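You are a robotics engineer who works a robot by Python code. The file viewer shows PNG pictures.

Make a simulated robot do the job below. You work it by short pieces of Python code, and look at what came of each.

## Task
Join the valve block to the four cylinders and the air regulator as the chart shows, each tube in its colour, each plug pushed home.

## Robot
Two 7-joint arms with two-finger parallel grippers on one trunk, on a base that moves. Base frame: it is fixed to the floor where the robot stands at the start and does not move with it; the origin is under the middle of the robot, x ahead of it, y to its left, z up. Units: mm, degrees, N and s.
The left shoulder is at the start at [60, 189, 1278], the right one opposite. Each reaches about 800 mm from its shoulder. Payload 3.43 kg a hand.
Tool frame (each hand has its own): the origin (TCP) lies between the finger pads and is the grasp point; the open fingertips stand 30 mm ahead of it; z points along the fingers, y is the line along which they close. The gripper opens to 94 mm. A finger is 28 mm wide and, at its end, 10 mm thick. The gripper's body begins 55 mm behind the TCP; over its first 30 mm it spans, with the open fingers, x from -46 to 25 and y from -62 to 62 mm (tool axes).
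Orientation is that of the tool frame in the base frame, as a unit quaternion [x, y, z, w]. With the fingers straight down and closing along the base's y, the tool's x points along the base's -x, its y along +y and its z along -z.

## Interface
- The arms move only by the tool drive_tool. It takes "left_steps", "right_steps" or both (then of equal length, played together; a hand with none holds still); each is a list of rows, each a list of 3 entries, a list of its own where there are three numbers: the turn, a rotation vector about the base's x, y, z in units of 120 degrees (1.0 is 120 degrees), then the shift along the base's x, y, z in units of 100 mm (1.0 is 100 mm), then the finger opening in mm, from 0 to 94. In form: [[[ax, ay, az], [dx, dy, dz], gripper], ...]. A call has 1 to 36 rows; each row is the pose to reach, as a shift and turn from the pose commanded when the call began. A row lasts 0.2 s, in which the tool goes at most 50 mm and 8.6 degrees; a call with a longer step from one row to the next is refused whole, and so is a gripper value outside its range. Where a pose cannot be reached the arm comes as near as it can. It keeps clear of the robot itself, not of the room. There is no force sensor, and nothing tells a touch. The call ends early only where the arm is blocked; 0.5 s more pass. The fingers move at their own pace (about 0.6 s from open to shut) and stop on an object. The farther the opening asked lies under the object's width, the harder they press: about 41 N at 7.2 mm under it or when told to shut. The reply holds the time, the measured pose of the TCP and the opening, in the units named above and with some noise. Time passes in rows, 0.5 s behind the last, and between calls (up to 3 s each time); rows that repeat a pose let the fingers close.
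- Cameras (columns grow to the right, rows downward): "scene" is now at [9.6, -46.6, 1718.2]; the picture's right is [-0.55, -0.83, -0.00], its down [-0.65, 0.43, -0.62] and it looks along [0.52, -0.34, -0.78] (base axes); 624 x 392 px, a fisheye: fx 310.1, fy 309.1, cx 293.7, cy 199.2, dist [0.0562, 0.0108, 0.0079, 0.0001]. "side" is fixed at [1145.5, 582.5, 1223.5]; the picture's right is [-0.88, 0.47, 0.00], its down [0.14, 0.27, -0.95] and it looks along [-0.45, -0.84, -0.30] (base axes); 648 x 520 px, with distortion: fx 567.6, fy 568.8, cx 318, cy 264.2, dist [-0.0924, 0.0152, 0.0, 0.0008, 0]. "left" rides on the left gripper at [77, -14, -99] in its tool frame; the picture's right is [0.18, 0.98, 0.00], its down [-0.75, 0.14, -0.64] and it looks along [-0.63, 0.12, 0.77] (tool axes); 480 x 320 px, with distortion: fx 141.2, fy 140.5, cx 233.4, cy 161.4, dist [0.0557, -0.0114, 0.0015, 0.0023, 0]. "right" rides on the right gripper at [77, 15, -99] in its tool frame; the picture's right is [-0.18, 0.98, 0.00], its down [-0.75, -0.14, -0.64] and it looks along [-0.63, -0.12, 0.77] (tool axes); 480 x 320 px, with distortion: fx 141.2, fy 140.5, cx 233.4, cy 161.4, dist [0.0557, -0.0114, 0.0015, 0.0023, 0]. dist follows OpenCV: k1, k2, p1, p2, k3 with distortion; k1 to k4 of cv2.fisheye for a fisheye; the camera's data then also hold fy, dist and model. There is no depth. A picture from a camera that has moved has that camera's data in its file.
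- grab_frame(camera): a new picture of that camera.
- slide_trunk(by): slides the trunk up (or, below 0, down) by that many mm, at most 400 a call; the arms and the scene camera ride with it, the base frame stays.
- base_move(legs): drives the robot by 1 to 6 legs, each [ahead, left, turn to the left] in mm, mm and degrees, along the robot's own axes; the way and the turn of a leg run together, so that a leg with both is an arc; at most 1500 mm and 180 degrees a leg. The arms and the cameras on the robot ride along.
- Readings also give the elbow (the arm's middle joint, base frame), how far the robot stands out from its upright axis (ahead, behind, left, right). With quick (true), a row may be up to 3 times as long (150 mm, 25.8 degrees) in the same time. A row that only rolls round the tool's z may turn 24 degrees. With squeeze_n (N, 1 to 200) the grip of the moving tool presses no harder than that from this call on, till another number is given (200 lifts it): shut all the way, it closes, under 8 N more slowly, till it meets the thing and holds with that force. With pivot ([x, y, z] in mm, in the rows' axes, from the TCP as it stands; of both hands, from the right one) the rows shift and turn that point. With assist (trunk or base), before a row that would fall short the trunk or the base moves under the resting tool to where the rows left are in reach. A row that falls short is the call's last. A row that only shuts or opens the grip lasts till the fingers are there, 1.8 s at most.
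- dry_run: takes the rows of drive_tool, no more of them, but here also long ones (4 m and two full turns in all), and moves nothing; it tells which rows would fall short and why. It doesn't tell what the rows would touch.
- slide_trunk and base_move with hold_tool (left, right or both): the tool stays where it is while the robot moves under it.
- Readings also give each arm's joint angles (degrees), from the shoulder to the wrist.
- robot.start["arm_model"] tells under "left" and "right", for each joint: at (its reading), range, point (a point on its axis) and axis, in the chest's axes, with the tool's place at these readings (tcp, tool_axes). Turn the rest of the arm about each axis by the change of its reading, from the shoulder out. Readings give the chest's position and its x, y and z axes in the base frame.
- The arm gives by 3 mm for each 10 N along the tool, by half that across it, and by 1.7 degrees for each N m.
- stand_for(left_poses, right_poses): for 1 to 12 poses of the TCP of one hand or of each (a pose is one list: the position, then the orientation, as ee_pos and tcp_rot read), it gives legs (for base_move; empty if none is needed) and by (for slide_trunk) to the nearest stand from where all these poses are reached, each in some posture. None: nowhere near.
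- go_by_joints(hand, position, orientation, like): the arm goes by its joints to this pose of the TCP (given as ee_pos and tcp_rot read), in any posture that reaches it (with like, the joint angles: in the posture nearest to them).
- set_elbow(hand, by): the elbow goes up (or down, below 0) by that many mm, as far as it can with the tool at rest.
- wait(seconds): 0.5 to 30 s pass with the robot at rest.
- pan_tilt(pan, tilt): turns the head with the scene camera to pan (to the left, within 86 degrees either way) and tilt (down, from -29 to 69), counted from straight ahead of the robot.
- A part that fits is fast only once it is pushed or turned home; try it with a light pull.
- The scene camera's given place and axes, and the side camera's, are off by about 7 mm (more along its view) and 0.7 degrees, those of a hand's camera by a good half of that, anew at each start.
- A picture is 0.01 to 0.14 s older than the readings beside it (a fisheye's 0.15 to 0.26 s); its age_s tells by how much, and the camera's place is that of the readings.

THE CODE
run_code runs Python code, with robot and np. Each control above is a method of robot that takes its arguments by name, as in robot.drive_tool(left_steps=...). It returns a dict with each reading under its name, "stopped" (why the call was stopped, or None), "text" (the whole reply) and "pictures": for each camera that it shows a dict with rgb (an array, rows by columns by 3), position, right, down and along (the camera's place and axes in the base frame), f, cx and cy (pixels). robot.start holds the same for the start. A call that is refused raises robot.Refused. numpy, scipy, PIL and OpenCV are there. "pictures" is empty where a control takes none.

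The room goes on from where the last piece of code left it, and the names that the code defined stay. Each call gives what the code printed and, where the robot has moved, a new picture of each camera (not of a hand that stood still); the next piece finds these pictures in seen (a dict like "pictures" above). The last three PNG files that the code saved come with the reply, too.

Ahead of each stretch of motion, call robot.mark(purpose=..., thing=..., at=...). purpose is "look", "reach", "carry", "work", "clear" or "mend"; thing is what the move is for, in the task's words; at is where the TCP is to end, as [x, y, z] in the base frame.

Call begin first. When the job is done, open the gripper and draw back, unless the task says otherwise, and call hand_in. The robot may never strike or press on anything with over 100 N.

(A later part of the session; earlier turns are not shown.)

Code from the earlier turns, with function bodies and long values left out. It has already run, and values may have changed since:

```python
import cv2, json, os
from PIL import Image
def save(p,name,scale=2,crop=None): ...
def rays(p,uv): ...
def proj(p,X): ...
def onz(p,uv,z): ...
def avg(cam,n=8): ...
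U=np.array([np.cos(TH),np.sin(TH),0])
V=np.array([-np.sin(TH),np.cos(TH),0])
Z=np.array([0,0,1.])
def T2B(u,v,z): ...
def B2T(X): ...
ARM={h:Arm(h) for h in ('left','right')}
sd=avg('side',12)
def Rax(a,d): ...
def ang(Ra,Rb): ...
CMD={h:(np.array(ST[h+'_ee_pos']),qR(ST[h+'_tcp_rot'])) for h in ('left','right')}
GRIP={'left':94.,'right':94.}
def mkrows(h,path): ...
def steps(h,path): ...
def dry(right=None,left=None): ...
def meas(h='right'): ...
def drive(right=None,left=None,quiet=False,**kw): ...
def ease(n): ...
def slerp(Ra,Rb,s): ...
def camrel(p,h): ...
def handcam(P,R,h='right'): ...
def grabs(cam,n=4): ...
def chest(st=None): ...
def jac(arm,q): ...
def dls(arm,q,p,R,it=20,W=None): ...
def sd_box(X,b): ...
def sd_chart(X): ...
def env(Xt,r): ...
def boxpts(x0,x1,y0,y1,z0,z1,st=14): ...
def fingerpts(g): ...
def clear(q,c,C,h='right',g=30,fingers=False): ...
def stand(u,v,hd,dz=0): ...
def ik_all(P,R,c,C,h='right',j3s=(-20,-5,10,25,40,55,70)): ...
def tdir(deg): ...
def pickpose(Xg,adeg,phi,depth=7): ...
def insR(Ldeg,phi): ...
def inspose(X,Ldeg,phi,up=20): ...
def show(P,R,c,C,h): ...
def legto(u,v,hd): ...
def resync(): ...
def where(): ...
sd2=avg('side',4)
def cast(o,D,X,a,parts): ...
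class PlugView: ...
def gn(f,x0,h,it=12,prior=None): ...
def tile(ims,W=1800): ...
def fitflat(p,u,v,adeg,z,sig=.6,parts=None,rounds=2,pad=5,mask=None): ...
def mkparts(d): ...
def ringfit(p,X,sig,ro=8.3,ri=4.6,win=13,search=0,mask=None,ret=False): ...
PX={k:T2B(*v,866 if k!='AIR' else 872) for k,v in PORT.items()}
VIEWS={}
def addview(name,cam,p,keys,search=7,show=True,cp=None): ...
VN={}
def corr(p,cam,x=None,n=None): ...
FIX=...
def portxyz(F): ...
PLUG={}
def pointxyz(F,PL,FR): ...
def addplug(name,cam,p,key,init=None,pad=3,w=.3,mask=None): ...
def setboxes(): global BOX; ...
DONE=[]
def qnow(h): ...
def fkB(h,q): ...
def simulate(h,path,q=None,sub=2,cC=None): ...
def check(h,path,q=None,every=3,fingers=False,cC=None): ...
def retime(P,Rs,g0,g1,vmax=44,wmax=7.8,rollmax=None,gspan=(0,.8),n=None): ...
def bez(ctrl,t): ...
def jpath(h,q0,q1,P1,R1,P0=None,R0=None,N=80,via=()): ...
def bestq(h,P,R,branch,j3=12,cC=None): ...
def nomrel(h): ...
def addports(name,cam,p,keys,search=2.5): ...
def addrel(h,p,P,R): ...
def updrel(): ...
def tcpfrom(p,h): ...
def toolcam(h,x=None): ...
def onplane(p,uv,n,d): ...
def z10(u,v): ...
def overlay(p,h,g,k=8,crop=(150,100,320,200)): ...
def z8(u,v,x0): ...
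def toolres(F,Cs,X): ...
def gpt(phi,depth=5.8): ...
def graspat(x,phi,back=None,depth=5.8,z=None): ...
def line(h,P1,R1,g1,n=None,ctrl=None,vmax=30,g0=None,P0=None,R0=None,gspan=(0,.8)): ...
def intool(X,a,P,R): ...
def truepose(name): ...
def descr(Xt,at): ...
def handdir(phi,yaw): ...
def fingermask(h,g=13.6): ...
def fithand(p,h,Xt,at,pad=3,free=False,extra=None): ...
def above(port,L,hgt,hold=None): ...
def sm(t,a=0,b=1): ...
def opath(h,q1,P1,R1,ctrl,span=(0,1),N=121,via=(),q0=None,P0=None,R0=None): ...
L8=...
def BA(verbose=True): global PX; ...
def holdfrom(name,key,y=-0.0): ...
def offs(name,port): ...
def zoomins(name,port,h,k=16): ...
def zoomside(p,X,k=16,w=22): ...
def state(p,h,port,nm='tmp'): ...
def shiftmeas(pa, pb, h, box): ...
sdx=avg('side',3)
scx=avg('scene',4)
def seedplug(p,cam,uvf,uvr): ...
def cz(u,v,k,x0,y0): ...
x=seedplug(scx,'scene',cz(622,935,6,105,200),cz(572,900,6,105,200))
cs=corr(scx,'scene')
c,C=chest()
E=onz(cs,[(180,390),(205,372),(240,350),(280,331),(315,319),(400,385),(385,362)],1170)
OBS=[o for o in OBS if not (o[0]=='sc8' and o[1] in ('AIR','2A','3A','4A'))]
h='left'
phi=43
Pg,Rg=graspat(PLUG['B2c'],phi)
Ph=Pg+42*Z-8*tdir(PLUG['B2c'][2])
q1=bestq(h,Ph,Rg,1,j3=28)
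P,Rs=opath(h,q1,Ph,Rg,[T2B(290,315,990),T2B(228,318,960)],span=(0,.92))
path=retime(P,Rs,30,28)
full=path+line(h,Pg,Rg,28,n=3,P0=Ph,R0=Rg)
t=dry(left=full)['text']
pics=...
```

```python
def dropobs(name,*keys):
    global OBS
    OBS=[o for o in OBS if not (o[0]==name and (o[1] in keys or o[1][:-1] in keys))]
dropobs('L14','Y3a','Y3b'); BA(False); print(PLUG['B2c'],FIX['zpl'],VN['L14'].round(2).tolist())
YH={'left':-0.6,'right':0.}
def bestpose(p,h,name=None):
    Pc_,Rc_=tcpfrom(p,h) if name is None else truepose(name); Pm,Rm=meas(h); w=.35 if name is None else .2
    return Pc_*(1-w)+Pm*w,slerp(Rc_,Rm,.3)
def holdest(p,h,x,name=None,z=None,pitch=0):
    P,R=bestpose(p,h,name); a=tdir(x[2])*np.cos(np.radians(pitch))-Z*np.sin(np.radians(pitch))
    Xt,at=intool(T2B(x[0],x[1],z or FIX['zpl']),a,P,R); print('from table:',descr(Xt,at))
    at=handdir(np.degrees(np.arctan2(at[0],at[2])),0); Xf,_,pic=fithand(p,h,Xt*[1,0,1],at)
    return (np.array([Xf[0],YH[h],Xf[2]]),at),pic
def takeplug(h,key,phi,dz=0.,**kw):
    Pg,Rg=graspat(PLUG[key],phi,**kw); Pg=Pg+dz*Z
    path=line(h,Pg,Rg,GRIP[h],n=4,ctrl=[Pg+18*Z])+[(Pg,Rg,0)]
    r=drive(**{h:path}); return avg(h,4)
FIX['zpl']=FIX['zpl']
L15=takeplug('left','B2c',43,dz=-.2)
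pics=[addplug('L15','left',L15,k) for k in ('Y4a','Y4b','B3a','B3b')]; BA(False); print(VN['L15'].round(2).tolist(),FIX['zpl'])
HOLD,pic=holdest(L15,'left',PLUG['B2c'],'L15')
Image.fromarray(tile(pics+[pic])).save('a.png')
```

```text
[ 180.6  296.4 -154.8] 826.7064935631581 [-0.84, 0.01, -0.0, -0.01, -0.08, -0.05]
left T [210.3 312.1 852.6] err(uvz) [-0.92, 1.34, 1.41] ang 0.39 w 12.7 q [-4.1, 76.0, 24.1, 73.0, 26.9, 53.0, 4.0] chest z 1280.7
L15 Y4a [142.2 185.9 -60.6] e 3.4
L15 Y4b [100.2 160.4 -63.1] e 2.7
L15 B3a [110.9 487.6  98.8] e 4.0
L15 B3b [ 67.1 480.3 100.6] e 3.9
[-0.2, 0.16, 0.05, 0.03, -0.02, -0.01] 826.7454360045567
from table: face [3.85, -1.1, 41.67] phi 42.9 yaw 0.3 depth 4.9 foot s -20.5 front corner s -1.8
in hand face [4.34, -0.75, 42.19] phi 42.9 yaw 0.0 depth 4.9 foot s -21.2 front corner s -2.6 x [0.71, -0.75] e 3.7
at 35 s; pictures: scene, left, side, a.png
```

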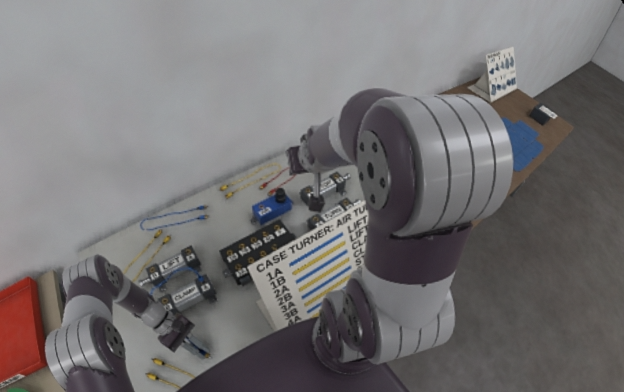

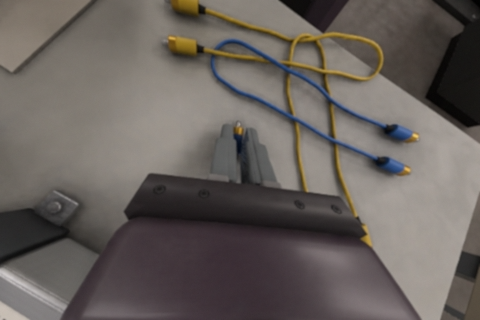

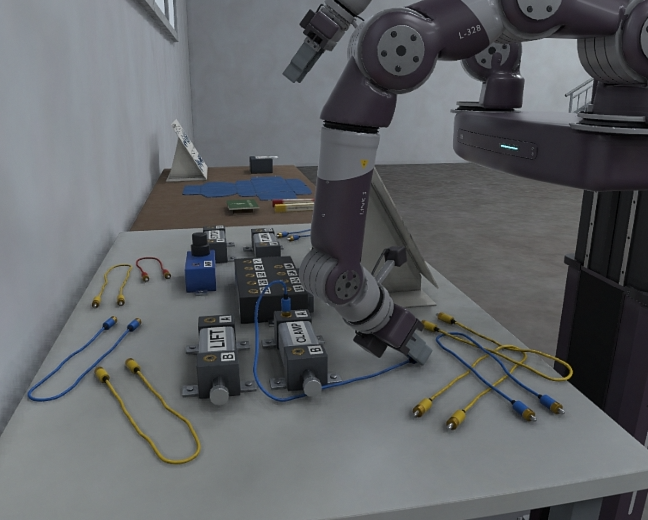

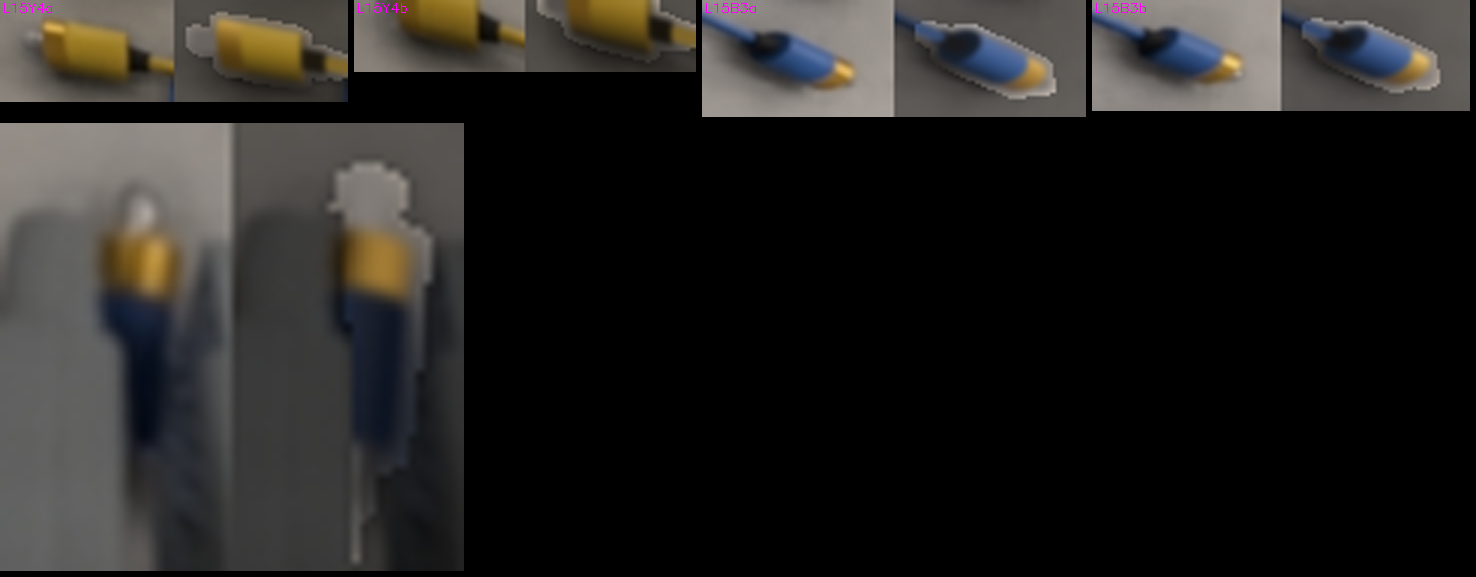

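```python
from scipy.interpolate import CubicSpline, PchipInterpolator
def Rat(az,t,roll=0):
    D=tdir(az); c,s=np.cos(np.radians(t)),np.sin(np.radians(t)); x=c*D+s*Z; z=s*D-c*Z; R=np.c_[x,np.cross(z,x),z]
    return Rax(D,roll)@R if roll else R
def azt(R,near=0):
    y=R[:,1]; roll=np.degrees(np.arcsin(np.clip(y[2],-1,1))); D=np.cross(Z,y); D/=np.linalg.norm(D); az=np.degrees(np.arctan2(D@V,D@U)); az+=360*np.round((near-az)/360)
    for rr in (roll,-roll):
        M=Rax(D,-rr)@R
        if abs(M[2,1])<1e-3: break
    return az,np.degrees(np.arctan2(M[:,2]@D,-M[2,2])),rr
def key(P,R,near=0): return np.r_[B2T(P),azt(R,near)]
def spath(keys,N=200):
    K=np.array([list(k)+[0]*(6-len(k)) for k in keys],float)
    d=np.maximum(np.linalg.norm(np.diff(K[:,:3],axis=0),axis=1)/44,np.linalg.norm(np.diff(K[:,3:],axis=0),axis=1)/7.8); s=np.r_[0,np.cumsum(d+.3)]
    Y=PchipInterpolator(s,K)(np.linspace(0,s[-1],N))
    return [T2B(*y[:3]) for y in Y],[Rat(*y[3:]) for y in Y]
def go(h,keys,g1,g0=None,**kw):
    keys=[list(k) for k in keys]; k0=key(*CMD[h],near=keys[0][3]); P,Rs=spath([k0]+keys)
    return retime(P,Rs,GRIP[h] if g0 is None else g0,g1,**kw)
print(key(*CMD['left']), ang(Rat(*azt(CMD['left'][1])),CMD['left'][1]))
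path=go('left',[(235,372,890,-158,38),(305,490,895,-168,20),(385,558,900,-185,5)],0)
Q=check('left',path,every=2,fingers=True)
P2,R2=above('2A',102,18); k2=key(P2,R2,-258)
p2=retime(*spath([(385,558,900,-185,5),(420,480,985,-205,0),(385,270,1015,-240,-18),(356,110,975,-256,-38),k2]),0,0)
Q2=check('left',p2,q=Q[-1],every=2,fingers=True); t=dry(left=path+p2)['text']; print(len(path+p2),t)
if t.startswith('every'):
    robot.mark(purpose='mend',thing='lead the blue tube out from under the rod of CLAMP',at=path[-1][0].tolist())
    r=drive(left=path); sdx=avg('side',2); save(sdx,'a.png',3,(130,180,600,520))
```

```text
[ 211.3  310.8  851.2 -154.8   47.     0. ] 5.507209019140693e-15
0 [214. 320. 859.] [-3 74 24 74 25 52  4] e 0.000 clr 8 table
2 [236. 373. 890.] [ 2 65 25 81 16 46  4] e 0.000 clr 38 table
4 [270. 439. 893.] [ 9 62 25 81  6 41  3] e 0.000 clr 40 table
6 [313. 499. 896.] [15 61 23 78 -2 36 -2] e 0.000 clr 43 table
8 [359. 541. 898.] [ 18  63  21  73  -5  32 -13] e 0.000 clr 47 table
10 [385. 558. 900.] [ 20  64  19  70  -4  31 -21] e 0.000 clr 49 table
rows 11 min clr 8 table at 0 max e 0.000 max dq [4. 5. 1. 4. 6. 3. 6.] steps 37.1 6.6
0 [391. 551. 911.] [ 19  63  19  71  -4  31 -22] e 0.000 clr 60 table
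2 [415. 509. 967.] [ 13  54  19  76  -2  32 -30] e 0.000 clr 116 table
4 [418. 444. 995.] [  6  47  21  83   4  27 -41] e 0.000 clr 121 Crod
6 [ 405.  369. 1008.] [ -2  40  25  90  18  20 -60] e 0.000 clr 108 Ccyl
8 [ 388.  288. 1015.] [-10  32  35  88  42  18 -87] e 0.000 clr 99 plugCA
10 [ 372.  207. 1008.] [ -18   26   52   76   66   21 -111] e 0.000 clr 69 plugCA
12 [357. 129. 984.] [ -25   28   66   59   85   27 -128] e 0.000 clr 71 chart
14 [358.  76. 935.] [ -29   43   67   42   94   31 -136] e 0.000 clr 33 valve
15 [359.  70. 922.] [ -29   47   66   39   95   31 -136] e 0.000 clr 21 valve
rows 16 min clr 21 valve at 15 max e 0.000 max dq [ 4.  8.  9. 10. 13.  4. 14.] steps 306.0 52.8
27 every row is in reach
left T [383.8 558.  900.1] err(uvz) [-1.17, 0.0, 0.1] ang 0.13 w 12.7 q [19.8, 63.5, 20.4, 70.1, -4.1, 30.4, -21.2] chest z 1279.9
at 39 s; pictures: scene, left, side, a.png
```

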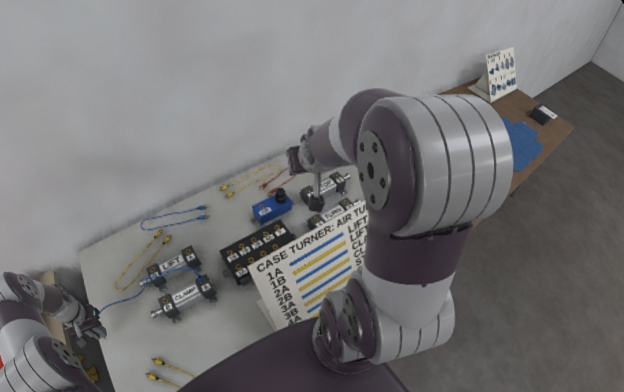

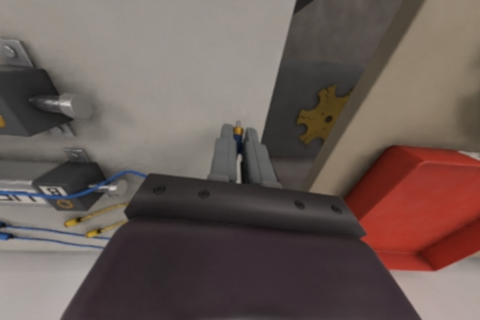

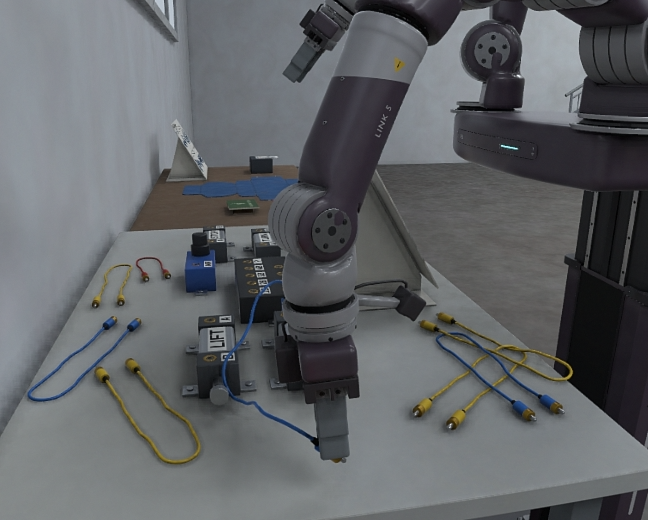

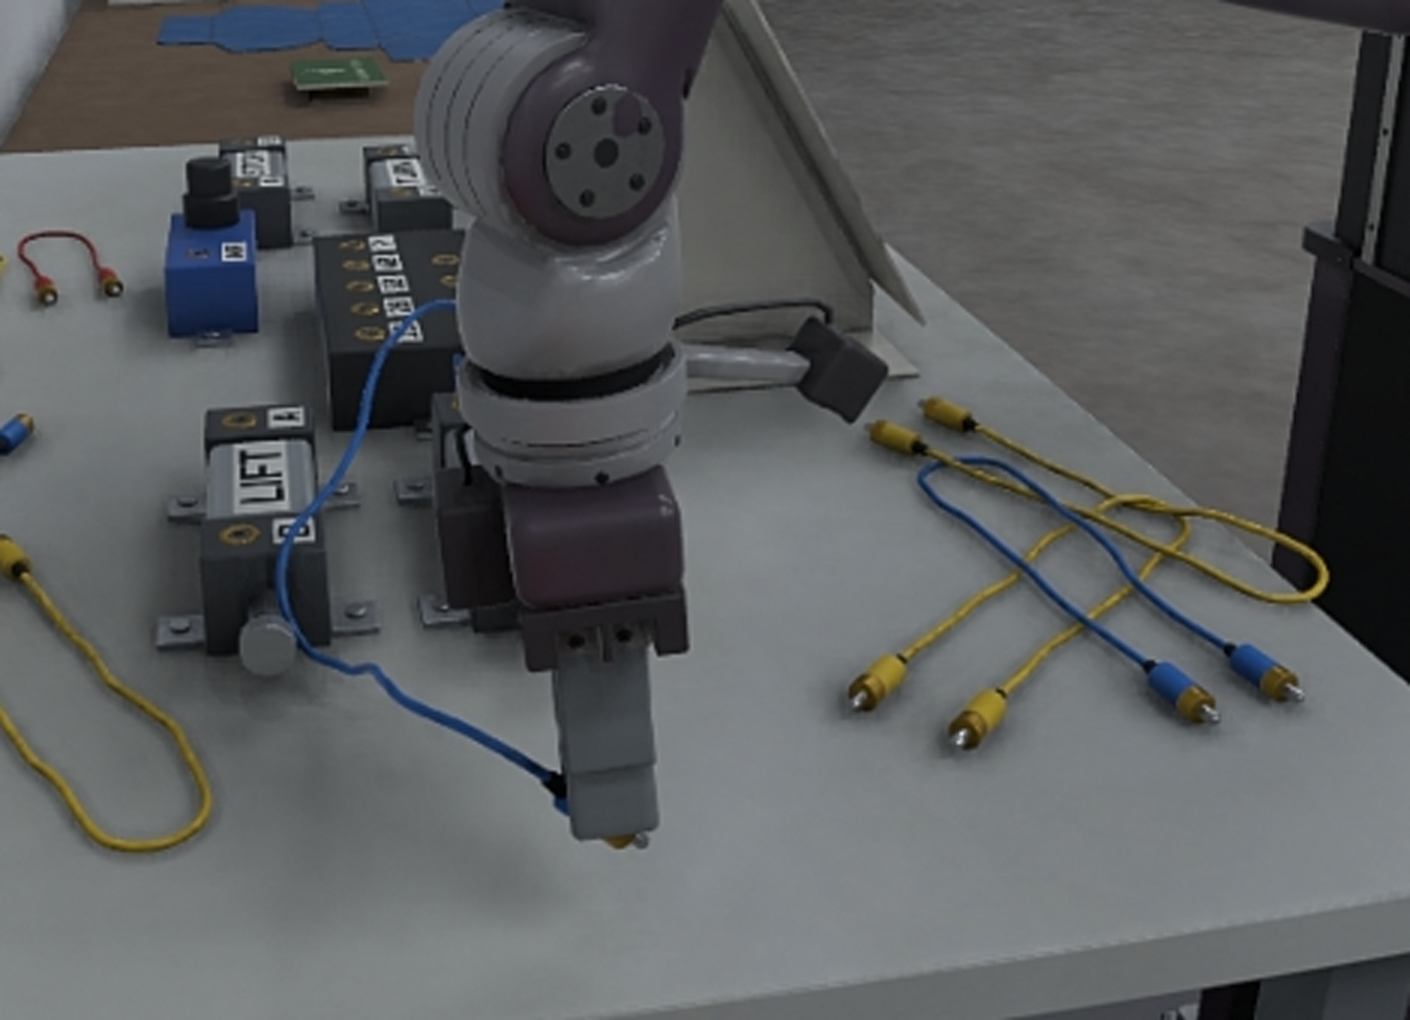

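```python
P2,R2=above('2A',102,20); k2=key(P2,R2,-258)
path=go('left',[(375,480,975,-205,0),(355,280,1012,-240,-16),(352,115,980,-256,-37),k2],0)
Q=check('left',path,every=2,fingers=True); t=dry(left=path)['text']; print(t)
def look(h,name,ports,port=None,n=5):
    p=avg(h,n); s=avg('side',2); pics=addports(name,h,p,ports,2.5); print()
    return p,s,pics
if t.startswith('every'):
    robot.mark(purpose='carry',thing='blue tube, second plug to valve port 2A',at=above('2A',102,0)[0].tolist())
    r=drive(left=path); L16,sdx,pics=look('left','L16',['2A','1A','1B','2B'])
    X_,a_,pic=fithand(L16,'left',*HOLD)
    Image.fromarray(tile(pics+[pic])).save('a.png'); save(sdx,'b.png',3,(130,180,600,480)); save(L16,'c.png',8,(140,50,340,190))
```

```text
0 [384. 550. 911.] [ 19  61  21  72  -4  30 -22] e 0.000 clr 60 table
2 [378. 502. 963.] [ 13  48  24  84  -2  25 -31] e 0.000 clr 112 table
4 [370. 439. 989.] [  6  40  27  92   6  19 -45] e 0.000 clr 108 Crod
6 [ 361.  367. 1004.] [ -3  33  32  96  23  15 -67] e 0.000 clr 104 Ccyl
8 [ 355.  287. 1012.] [-11  25  45  89  45  16 -90] e 0.000 clr 97 plugCA
10 [ 353.  206. 1005.] [ -19   21   60   73   64   21 -110] e 0.000 clr 67 plugCA
12 [352. 128. 985.] [ -25   25   71   55   80   27 -124] e 0.000 clr 66 chart
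14 [357.  76. 937.] [ -29   42   71   37   90   30 -131] e 0.000 clr 35 valve
15 [359.  70. 924.] [ -29   46   70   34   92   31 -132] e 0.000 clr 23 valve
rows 16 min clr 23 valve at 15 max e 0.000 max dq [ 4.  9.  8. 10. 11.  3. 13.] steps 40.6 7.2
every row is in reach
left T [360.3  70.6 924. ] err(uvz) [1.26, 0.9, -0.45] ang 0.28 w 12.7 q [-28.8, 44.9, 71.4, 33.5, 91.3, 31.1, -131.9] chest z 1278.5
L16 2A [362.6  45.3] amp 60 rel 0.08; L16 1A [362.9  88.7] amp 63 rel 0.09; L16 1B [421.9  88.1] amp 65 rel 0.09; L16 2B [421.2  45.1] amp 57 rel 0.09; 
in hand face [3.93, 2.01, 41.75] phi 42.9 yaw 0.0 depth 4.9 foot s -20.6 front corner s -2.0 x [-0.6, 2.01] e 3.9
at 43 s; pictures: scene, left, side, a.png, b.png, c.png
```

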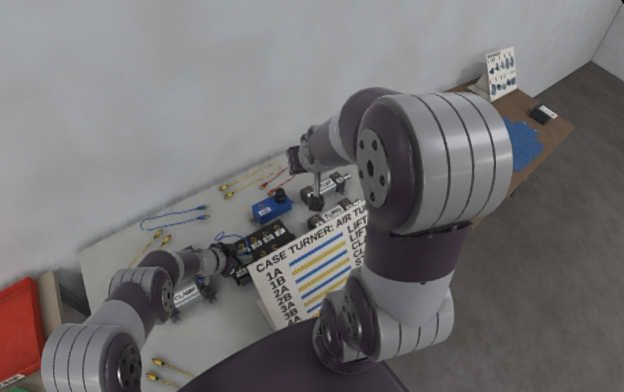

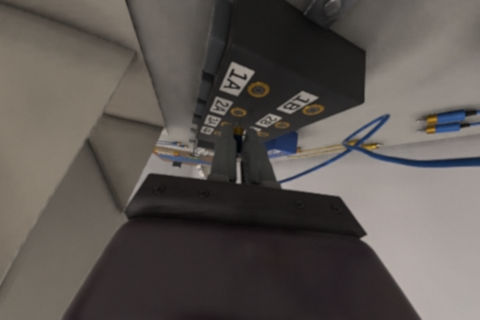

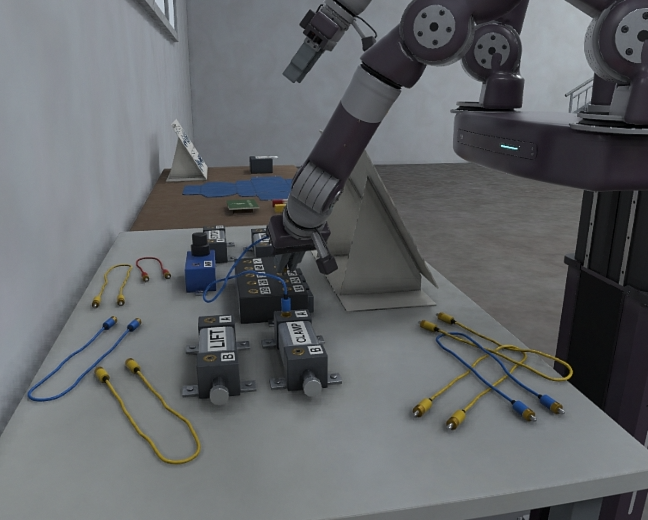

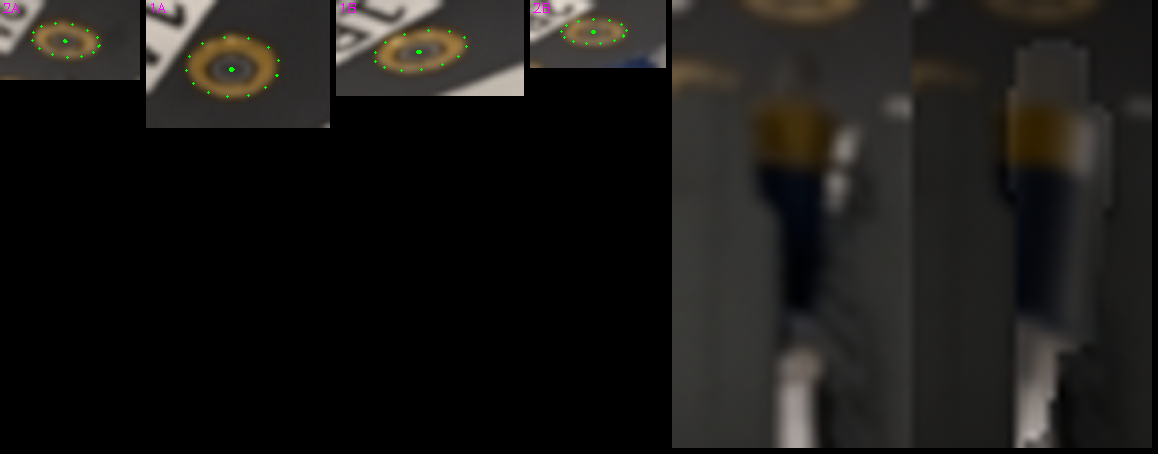

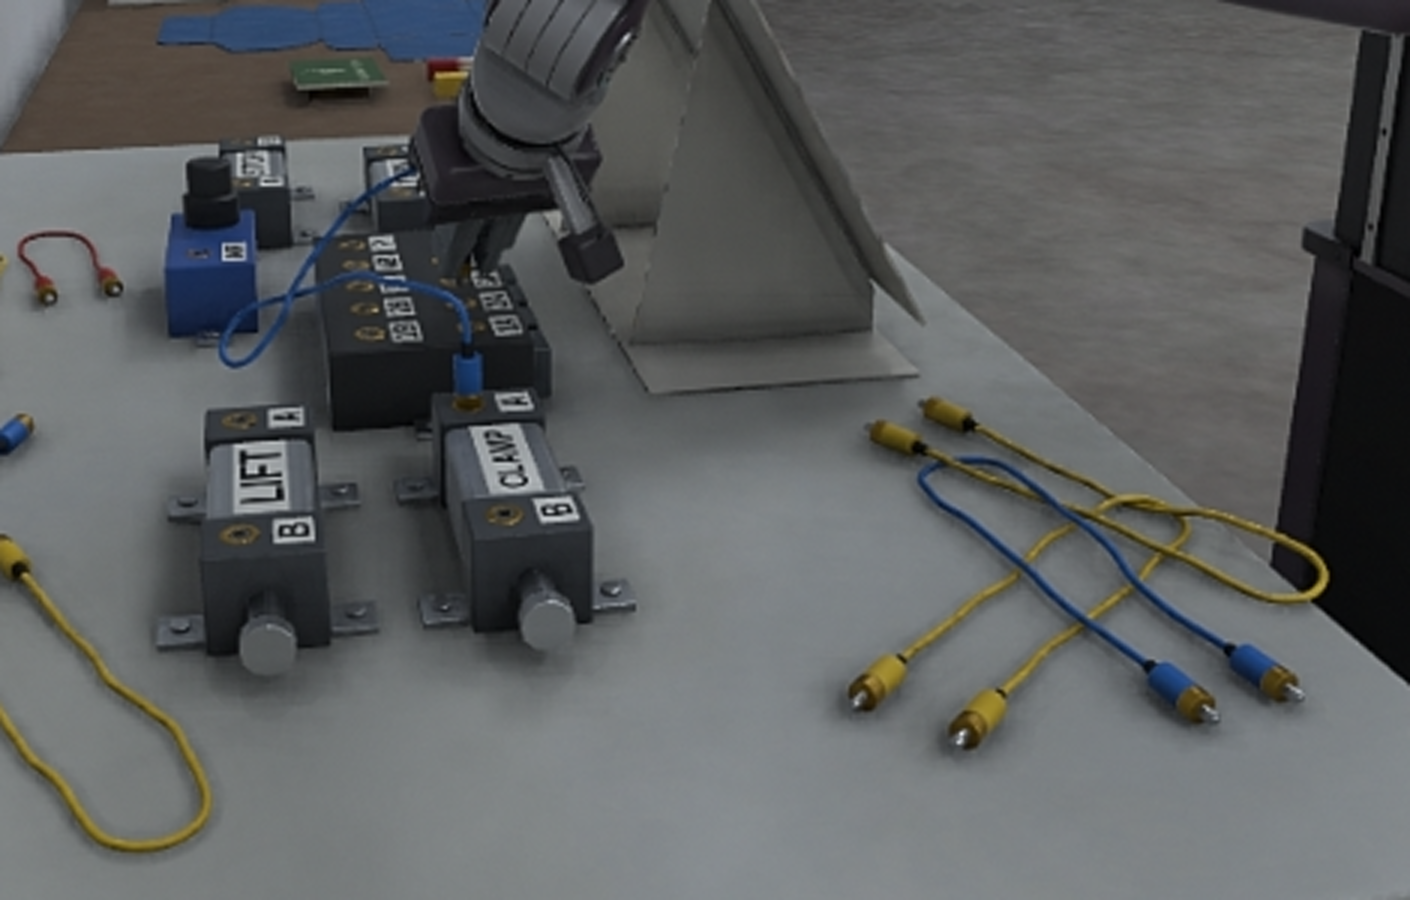

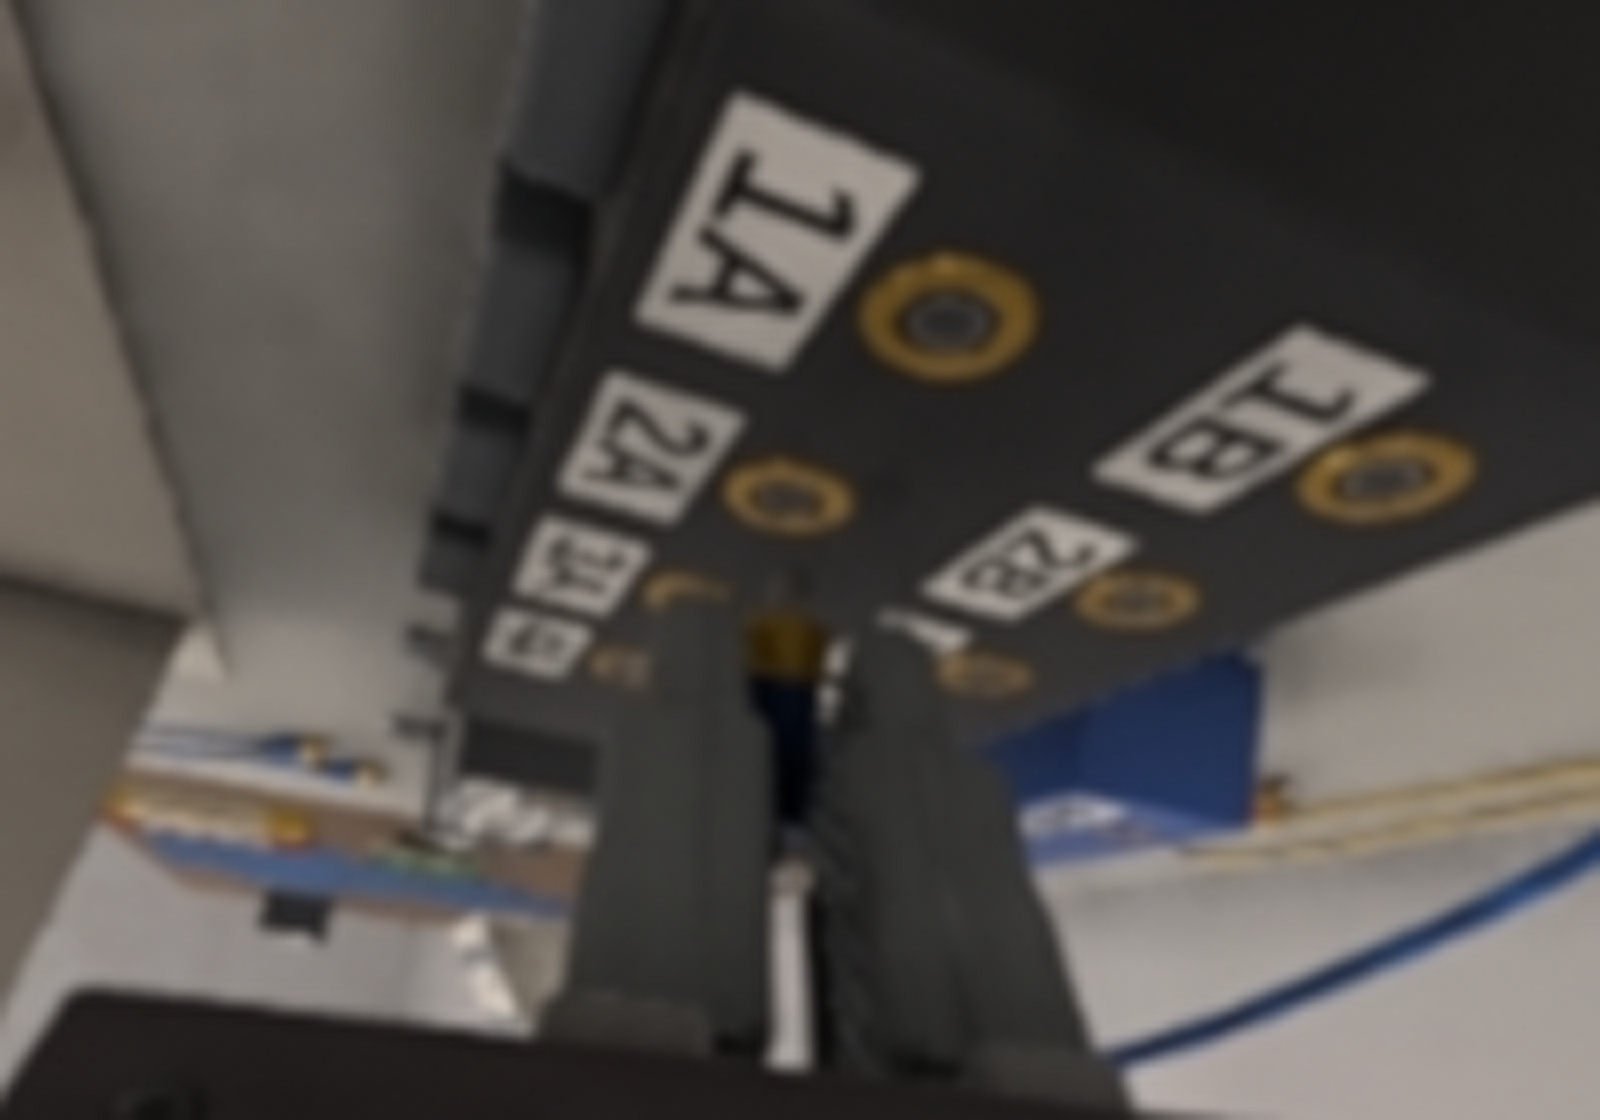

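```python
def profile(p,h,hold,ss=np.arange(-36,14,.25)):
    Xt,at=hold; tc=toolcam(h); I=p.get('rgbf',p['rgb']).astype(np.float32); out=[]
    w=tc['position']-Xt; w=w-(w@at)*at; w/=np.linalg.norm(w); e=np.cross(at,w); e*=np.sign(e[1])*(1 if h=='left' else -1)
    for o in (.5,2.,3.):
        q=proj(tc,Xt+ss[:,None]*at+w*np.sqrt(49-o*o)+e*o).astype(np.float32); out.append(cv2.remap(I,q[:,:1],q[:,1:],cv2.INTER_CUBIC)[:,0])
    return ss,np.mean(out,0)
def plotprof(ps,h,hold):
    im=np.full((360,1000,3),255,np.uint8)
    for s in range(-36,14,2):
        x=int((s+36)*20); cv2.line(im,(x,0),(x,360),(225,225,225) if s not in (0,-8,-28) else (150,150,150),1); cv2.putText(im,str(s),(x-8,355),0,.35,(0,0,0),1)
    for p,col in zip(ps,((200,0,0),(0,130,0),(0,0,220),(200,0,200))):
        ss,c=profile(p,h,hold); f=(c[:,0]-c[:,2])/(c.sum(1)+15); g=(c[:,0]-c[:,1])/(c.sum(1)+15)
        for v,th in ((f,2),(g,1)): cv2.polylines(im,[np.c_[(ss+36)*20,190-v*280].astype(np.int32)],False,col,th)
    return im
def crop(p,h,k=10):
    c=proj(toolcam(h),HOLD[0]-8*HOLD[1])[0]; x0,y0=int(c[0]-14),int(c[1]-20)
    J=p['rgbf'][y0:y0+44,x0:x0+28]; return np.clip(cv2.resize(J,None,fx=k,fy=k,interpolation=cv2.INTER_CUBIC)*200/np.percentile(J,97),0,255).astype(np.uint8)
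BA(); d=offs('L16','2A')
Image.fromarray(tile([zoomins('L16','2A','left'),crop(L15,'left'),crop(L16,'left'),crop(L8,'left'),plotprof([L15,L16,L8],'left',HOLD)])).save('a.png')
```

```text
vu 392.97(0.43) vv -0.29(0.68) vz 870.24(0.50) yaw -0.49(0.11) sv 44.06(0.16) su 59.60(0.26) cl 130.04(0.37) cz 869.96(0.48) Lu 501.10(0.50) Lv 268.66(0.58) Cu 381.02(0.34) Cv 270.27(0.45) Su 496.15(1.04) Sv -331.93(1.33) Tu 377.02(0.73) Tv -280.60(1.17) Au 524.64(4.06) Av -90.05(1.42) Az 871.79(5.42) zpl 826.60(0.50) dg 0.89(0.17) tz 29.81(0.43) fw 13.62(0.14) sx 24.33(0.64) sz -64.13(0.63) sy1 21.62(0.31) sy2 39.57(0.50)
scene [-1.52, -1.74, -11.17, -0.15, -0.05, 0.41] [2.86, 3.06, 1.62, 0.16, 0.16, 0.11]
side [-0.32, 2.26, 1.52, -0.03, -0.24, 0.0] [1.46, 0.85, 1.21, 0.05, 0.09, 0.08]
left [-4.38, 2.39, -0.65, -0.06, 0.13, 0.32] [0.24, 0.34, 0.45, 0.09, 0.07, 0.07]
right [-0.66, 2.24, 3.39, 0.2, 0.02, 0.27] [0.24, 0.36, 0.54, 0.1, 0.08, 0.09]
L16 pin-port (u,v) [0.96, 1.2] face height 19.54 tilt [-0.13, 0.12] VN [0.41, 0.41, -0.28, -0.03, 0.03, 0.01]
at 43 s; pictures: a.png
```

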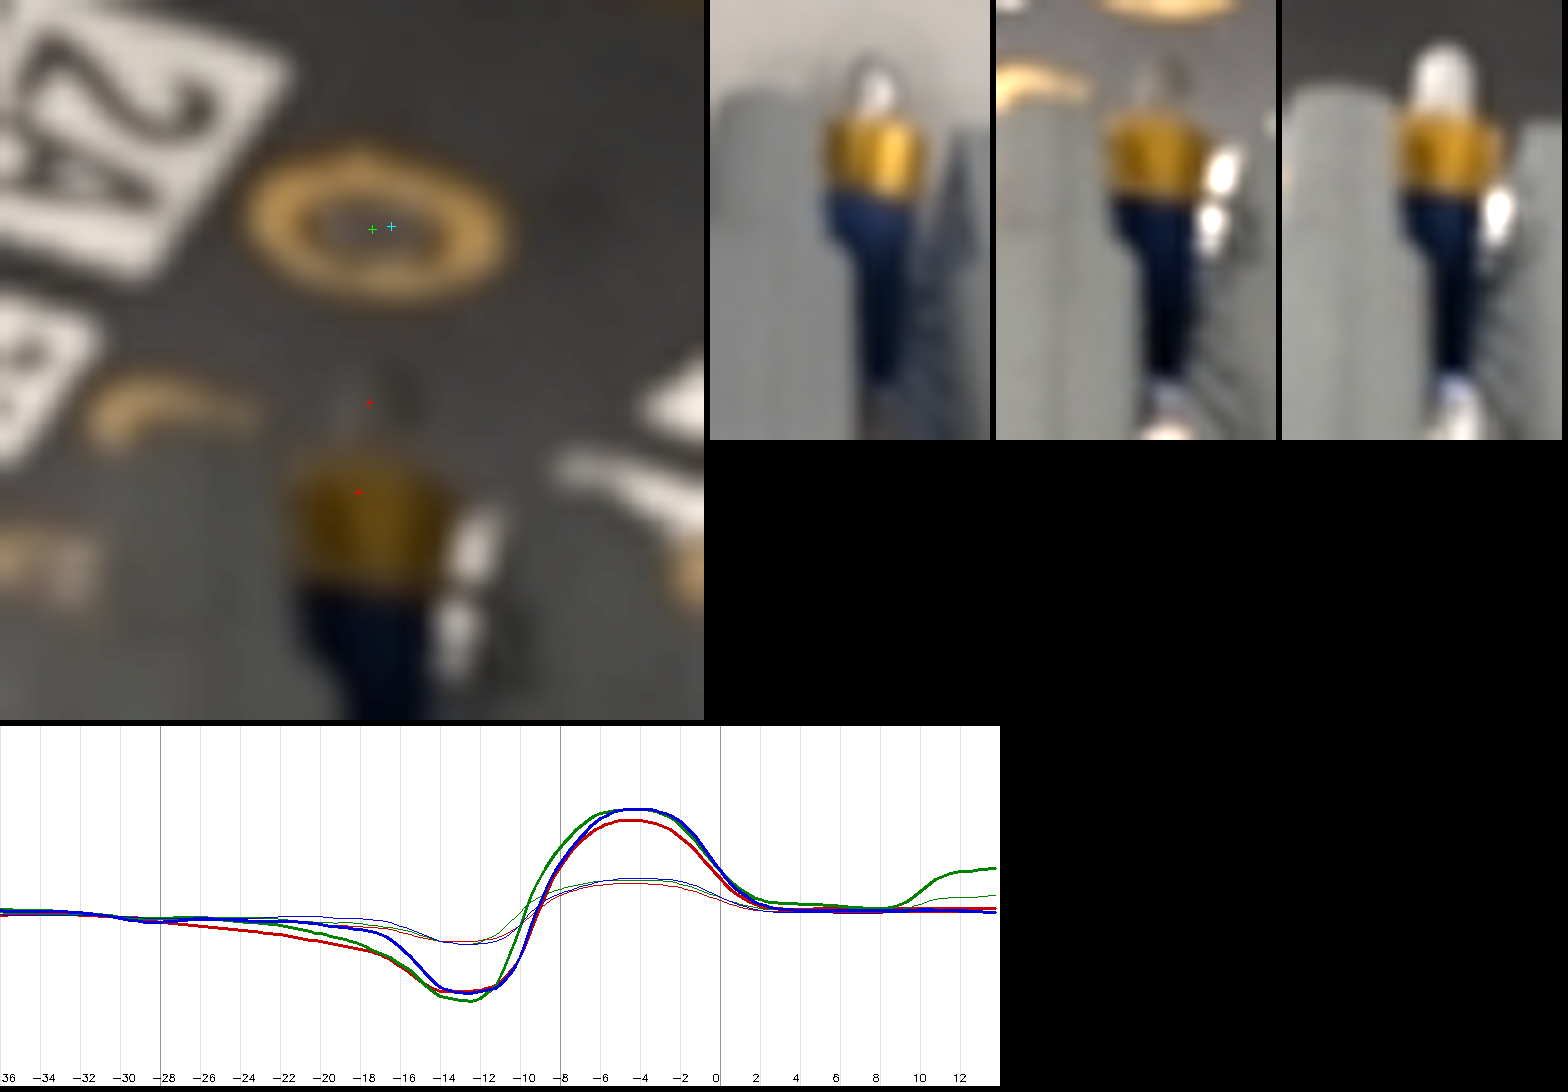

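```python
def faceh(h,port,p=None):
    p=p or robot.grab_frame(camera=h)['pictures'][h]; P,R=bestpose(p,h); X=P+R@HOLD[0]; Pc,Rc=CMD[h]; Xc=Pc+Rc@HOLD[0]
    d=B2T(X)-B2T(PX[port]); print('   face h %.2f (cmd %.2f) lag %.2f lateral'%(d[2],Xc[2]-PX[port][2],X[2]-Xc[2]),d[:2].round(2).tolist()); return d[2],Xc[2]-PX[port][2],p
def feed(h,port,d,gain=.75,to=3.2):
    Pc,Rc=CMD[h]; Xc=Pc+Rc@HOLD[0]; hc=Xc[2]-PX[port][2]; m=B2T(Xc)[:2]-B2T(PX[port])[:2]
    c=-(gain*d[:2]+(1-gain)*m); lat=c[0]*U+c[1]*V
    hs=[(hc+12)/2+1,11.5,7,to] if hc>17 else [11.5,7,to]
    robot.mark(purpose='work',thing='push the plug home in '+NAME[port],at=(Pc+lat-hc*Z).tolist())
    drive(**{h:[(Pc+lat*(1 if i else .8)+(x-hc)*Z,Rc,0) for i,x in enumerate(hs)]})
    return faceh(h,port)
def press(h,port,to=-6.5):
    Pc,Rc=CMD[h]; hc=(Pc+Rc@HOLD[0])[2]-PX[port][2]
    drive(**{h:[(Pc+(to-hc)*s*Z,Rc,0) for s in (.4,.75,1)]}); return faceh(h,port)
def pull(h,port,home,up=2.3):
    Pc,Rc=CMD[h]; hc=(Pc+Rc@HOLD[0])[2]-PX[port][2]
    drive(**{h:[(Pc+(home+up-hc)*s*Z,Rc,0) for s in (.6,1)]}); return faceh(h,port)
NAME={k:'valve port '+k for k in PX}; NAME.update(LA='LIFT A',LB='LIFT B',CA='CLAMP A',CB='CLAMP B',SA='STOP A',SB='STOP B',TA='TURN A',TB='TURN B',AIR='AIR')
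def imshift(pa,pb,h):
    tc=toolcam(h); c=proj(tc,HOLD[0])[0].astype(int); return shiftmeas(pa,pb,h,(c[0]-35,c[1]-32,c[0]+35,c[1]-9))
def insert(h,port,d):
    f1,c1,p1=feed(h,port,d)
    if f1>6.8: print('DID NOT ENTER'); return False,[p1]
    f2,c2,p2=press(h,port)
    if f2>1.3: print('NOT HOME'); return False,[p1,p2]
    f3,c3,p3=pull(h,port,min(max(f2+.4,-.6),.6)); print('   shift press->pull px',imshift(p2,p3,h),' feed->press',imshift(p1,p2,h))
    return True,[p1,p2,p3]
def strip(ps,h,k=10):
    c=proj(toolcam(h),HOLD[0])[0].astype(int); return tile([np.clip(cv2.resize(p['rgb'][c[1]-35:c[1]+20,c[0]-28:c[0]+28],None,fx=k,fy=k,interpolation=cv2.INTER_CUBIC)*1.7,0,255).astype(np.uint8) for p in ps])
ok,ps=insert('left','2A',d); Image.fromarray(strip(ps,'left')).save('a.png')
```

```text
left T [358.   68.2 909.8] err(uvz) [-0.28, -0.43, 2.51] ang 0.20 w 12.7 q [-29.0, 48.6, 69.5, 32.7, 93.9, 31.2, -134.6] chest z 1279.2
   face h 5.84 (cmd 3.20) lag 2.64 lateral [-1.41, -0.35]
left T [359.3  69.  901.6] err(uvz) [1.07, 0.3, 4.01] ang 0.46 w 12.7 q [-28.8, 50.6, 68.9, 31.4, 94.0, 31.6, -134.9] chest z 1279.1
   face h -0.54 (cmd -6.50) lag 5.96 lateral [-0.22, 0.0]
left T [359.5  67.9 903.4] err(uvz) [1.2, -0.82, -2.85] ang 0.48 w 12.7 q [-29.2, 49.4, 69.3, 32.3, 93.7, 30.7, -134.3] chest z 1277.3
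   face h 0.09 (cmd 2.16) lag -2.06 lateral [0.14, -0.63]
   shift press->pull px [0.33000001311302185, -0.75]  feed->press [4.800000190734863, -0.18000000715255737]
at 46 s; pictures: scene, left, side, a.png
```

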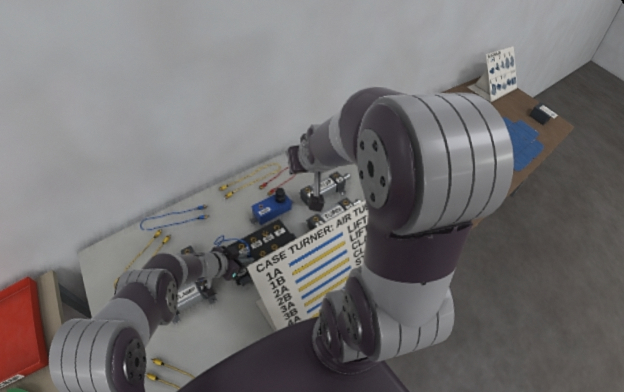

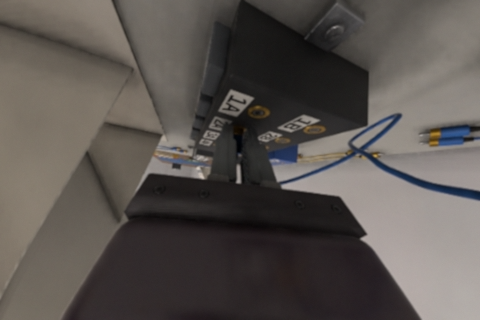

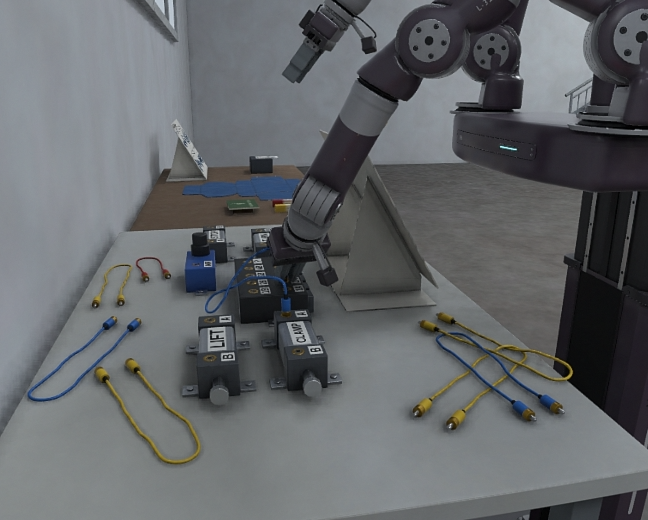

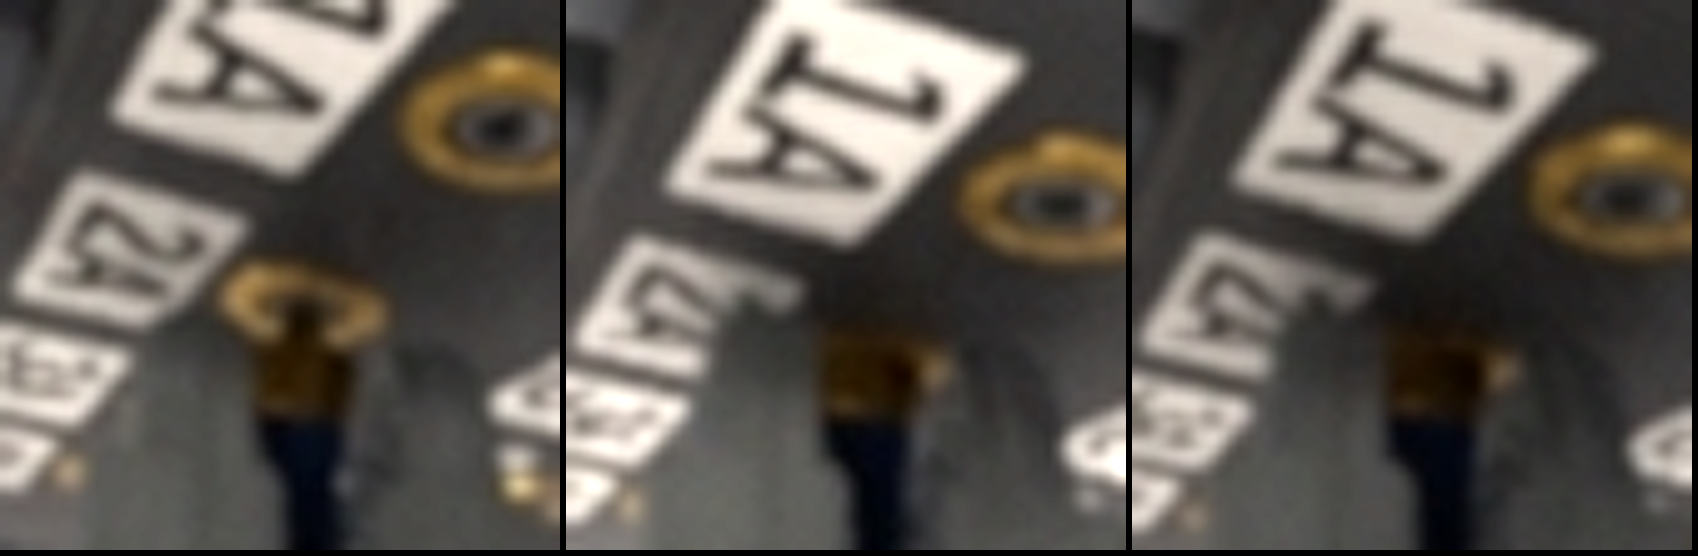

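```python
def releasepath(h,port,back=75,up=10,side=0,g=26):
    Pc,Rc=CMD[h]; hc=(Pc+Rc@HOLD[0])[2]-PX[port][2]; P0=Pc-(hc-.3)*Z; zt=Rc[:,2]
    return P0,Rc,P0-zt*back+up*Z+side*Rc[:,1]
DONE.append('2A'); setboxes()
def armpts(h,q,cC=None):
    c,C=cC or chest(); p,R,pts,ax=ARM[h].fk(q); p=c+C@p; R=C@R; pts=c+pts@C.T; X=[];r=[]
    for a,b,rad in ((1,2,60),(2,3,60),(3,4,54),(4,5,50),(5,6,48)):
        for t in np.linspace(0,1,6): X.append(pts[a]+(pts[b]-pts[a])*t); r.append(rad)
    for x,rad in (((0,0,15),25),((0,0,-25),35),((0,35,-85),42),((0,-35,-85),42),((-25,0,-90),30),((80,0,-106),35)): X.append(p+R@np.array(x)); r.append(rad)
    return np.array(X),np.array(r)
def armgap(ql,qr,cC=None):
    A,ra=armpts('left',ql,cC); B,rb=armpts('right',qr,cC); return (np.linalg.norm(A[:,None]-B[None],axis=2)-ra[:,None]-rb[None]).min()
def chestgap(h,q):
    X,r=armpts(h,q,(np.zeros(3),np.eye(3))); X=X[9:]; r=r[9:]
    front=145-25*(np.clip(np.abs(X[:,1]),0,250)/162)**2
    qd=np.c_[X[:,0]-front,np.abs(X[:,1])-250,np.abs(X[:,2]+144)-36]; return (np.linalg.norm(np.maximum(qd,0),axis=1)+np.minimum(qd.max(1),0)-r).min()
P0,Rc,P1=releasepath('left','2A',back=85,up=15)
k0=key(P0,Rc,-258); k1=key(P1,Rc,-258)
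lp=[(P0,Rc,26)]+retime(*spath([k0,k1,(310,300,1060,-240,-25),(220,560,1110,-175,-5),(100,720,1120,-125,0)]),26,30)
Ql=check('left',lp,every=3,fingers=True)
h='right'; phi=38
for kk in ('B3a','B3b','Y3a','Y3b','Y4a'): print(kk,PLUG[kk],show(*graspat(PLUG[kk],phi),*chest(),h))
Pg,Rg=graspat(PLUG['B3a'],phi); Ph=Pg+45*Z-8*tdir(PLUG['B3a'][2]); q1=bestq(h,Ph,Rg,1,j3=15); print(q1,chestgap(h,q1),key(*CMD['right'],near=180))
for L in (75,90,105): print('1A',L,show(*inspose(PX['1A'],L,phi),*chest(),h))
```

```text
0 [358.  69. 904.] [ -29   49   69   32   94   31 -135] e 0.000 clr 3 valve
3 [348. 119. 976.] [ -23   26   79   47   89   34 -135] e 0.000 clr 61 chart
6 [ 327.  225. 1035.] [ -12    1   78   73   76   29 -127] e 0.000 clr 101 plugCA
9 [ 299.  340. 1070.] [   0   -6   63   99   58   20 -107] e 0.000 clr 170 Ccyl
12 [ 273.  429. 1091.] [ 12   0  42 116  41  15 -84] e 0.000 clr 211 Ccyl
15 [ 246.  504. 1103.] [ 24   9  24 127  20  14 -54] e 0.000 clr 252 table
18 [ 210.  578. 1112.] [ 38  12  18 126   6  19 -34] e 0.000 clr 261 table
21 [ 161.  651. 1117.] [ 53  16  16 122   1  25 -23] e 0.000 clr 267 table
24 [ 107.  713. 1120.] [ 67  20  14 116   0  31 -15] e 0.000 clr 270 table
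25 [ 100.  720. 1120.] [ 68  21  13 115   0  31 -14] e 0.000 clr 270 table
rows 26 min clr 3 valve at 0 max e 0.000 max dq [ 5. 11.  7. 10.  7.  3. 10.] steps 41.4 7.3
B3a [111.1 487.   99.5] [-58, 70, 40, 71, 139, 52, -1] clr 37 table | [-58, 58, 70, 42, -47, -45, -171] clr 37 table
B3b [ 67.2 479.9 101.2] [-64, 62, 55, 64, 143, 53, -1] clr 37 table | [-64, 84, 10, 97, -33, -61, 172] clr 37 table
Y3a [248.1 447.8  42.5] [-66, 70, 40, 71, -156, 53, 0] clr 37 table
Y3b [216.9 482.7  42.5] [-73, 84, 10, 87, -150, 53, 1] clr 37 table | [-73, 60, 70, 35, 40, -40, 168] clr 37 table
Y4a [142.6 185.7 -60.5] [-78, 84, 10, 87, -42, 51, 2] clr 37 table | [-78, 60, 70, 35, 144, -64, 169] clr 37 table
[-56.9  62.5  36.   84.7 139.3  54.3  -2.8] 41.82995196730357 [ 305.7 -109.5 1254.7  158.4  -37.8    0.1]
1A 75 [-26, 77, 10, 64, 148, -60, -25] clr 28 plugCA
1A 90 [-29, 73, 10, 75, -44, 51, 156] clr 22 plugCA | [-29, 73, 10, 75, 136, -51, -24] clr 22 plugCA
1A 105 [-31, 71, 10, 86, -60, 43, 161] clr 33 plugCA | [-31, 71, 10, 86, 120, -43, -19] clr 33 plugCA
at 46 s; pictures: none, as the robot has not moved
```

```python
h='right'
P,Rs=opath(h,q1,Ph,Rg,[T2B(345,120,1275),T2B(230,400,1100),T2B(118,436,960)],span=(0.05,.95))
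rp=retime(P,Rs,40,28); hold=3
rp=[(CMD['right'][0],CMD['right'][1],40)]*hold+rp
n=max(len(rp),len(lp)); lp2=lp+[lp[-1]]*(n-len(lp)); rp2=rp+[rp[-1]]*(n-len(rp))
Qr=check(h,rp2,every=3,fingers=True); Ql,_=simulate('left',lp2)
print('arm gap',[int(armgap(a,b)) for a,b in zip(Ql,Qr)]); print('chest gap',min(chestgap('right',q) for q in Qr),min(chestgap('left',q) for q in Ql))
print(n,dry(rp2,lp2)['text'])
```

```text
0 [ 306. -110. 1255.] [ 22 -11  16 132   1   6  -1] e 0.000 clr 129 chart
3 [ 308.  -95. 1256.] [ 18 -13  18 130 -18   7  20] e 0.000 clr 131 chart
6 [ 311.   22. 1246.] [ -7 -17  26 125 -37  19  64] e 0.000 clr 122 chart
9 [ 293.  141. 1208.] [-23  -8  24 123 -13  19  65] e 0.000 clr 83 chart
12 [ 259.  245. 1153.] [-31   0  33 114  39  18  34] e 0.000 clr 96 chart
15 [ 217.  329. 1089.] [-38   4  55  94  77  28  15] e 0.000 clr 126 chart
18 [ 166.  400. 1008.] [-46  19  69  75 105  39  10] e 0.000 clr 120 chart
21 [120. 443. 909.] [-57  42  74  55 131  45   9] e 0.000 clr 60 table
24 [118. 445. 895.] [-57  45  73  52 132  46   9] e 0.000 clr 46 table
25 [118. 445. 895.] [-57  45  73  52 132  46   9] e 0.000 clr 46 table
rows 26 min clr 46 table at 22 max e 0.000 max dq [ 9.  8.  8.  7. 23.  5. 29.] steps 42.2 7.5
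arm gap [211, 214, 219, 229, 228, 207, 187, 169, 155, 144, 125, 109, 97, 90, 85, 86, 87, 95, 110, 131, 112, 102, 101, 101, 101, 101]
chest gap 23.93688712617248 107.95963552409495
26 every row is in reach
at 46 s; pictures: scene, side
```

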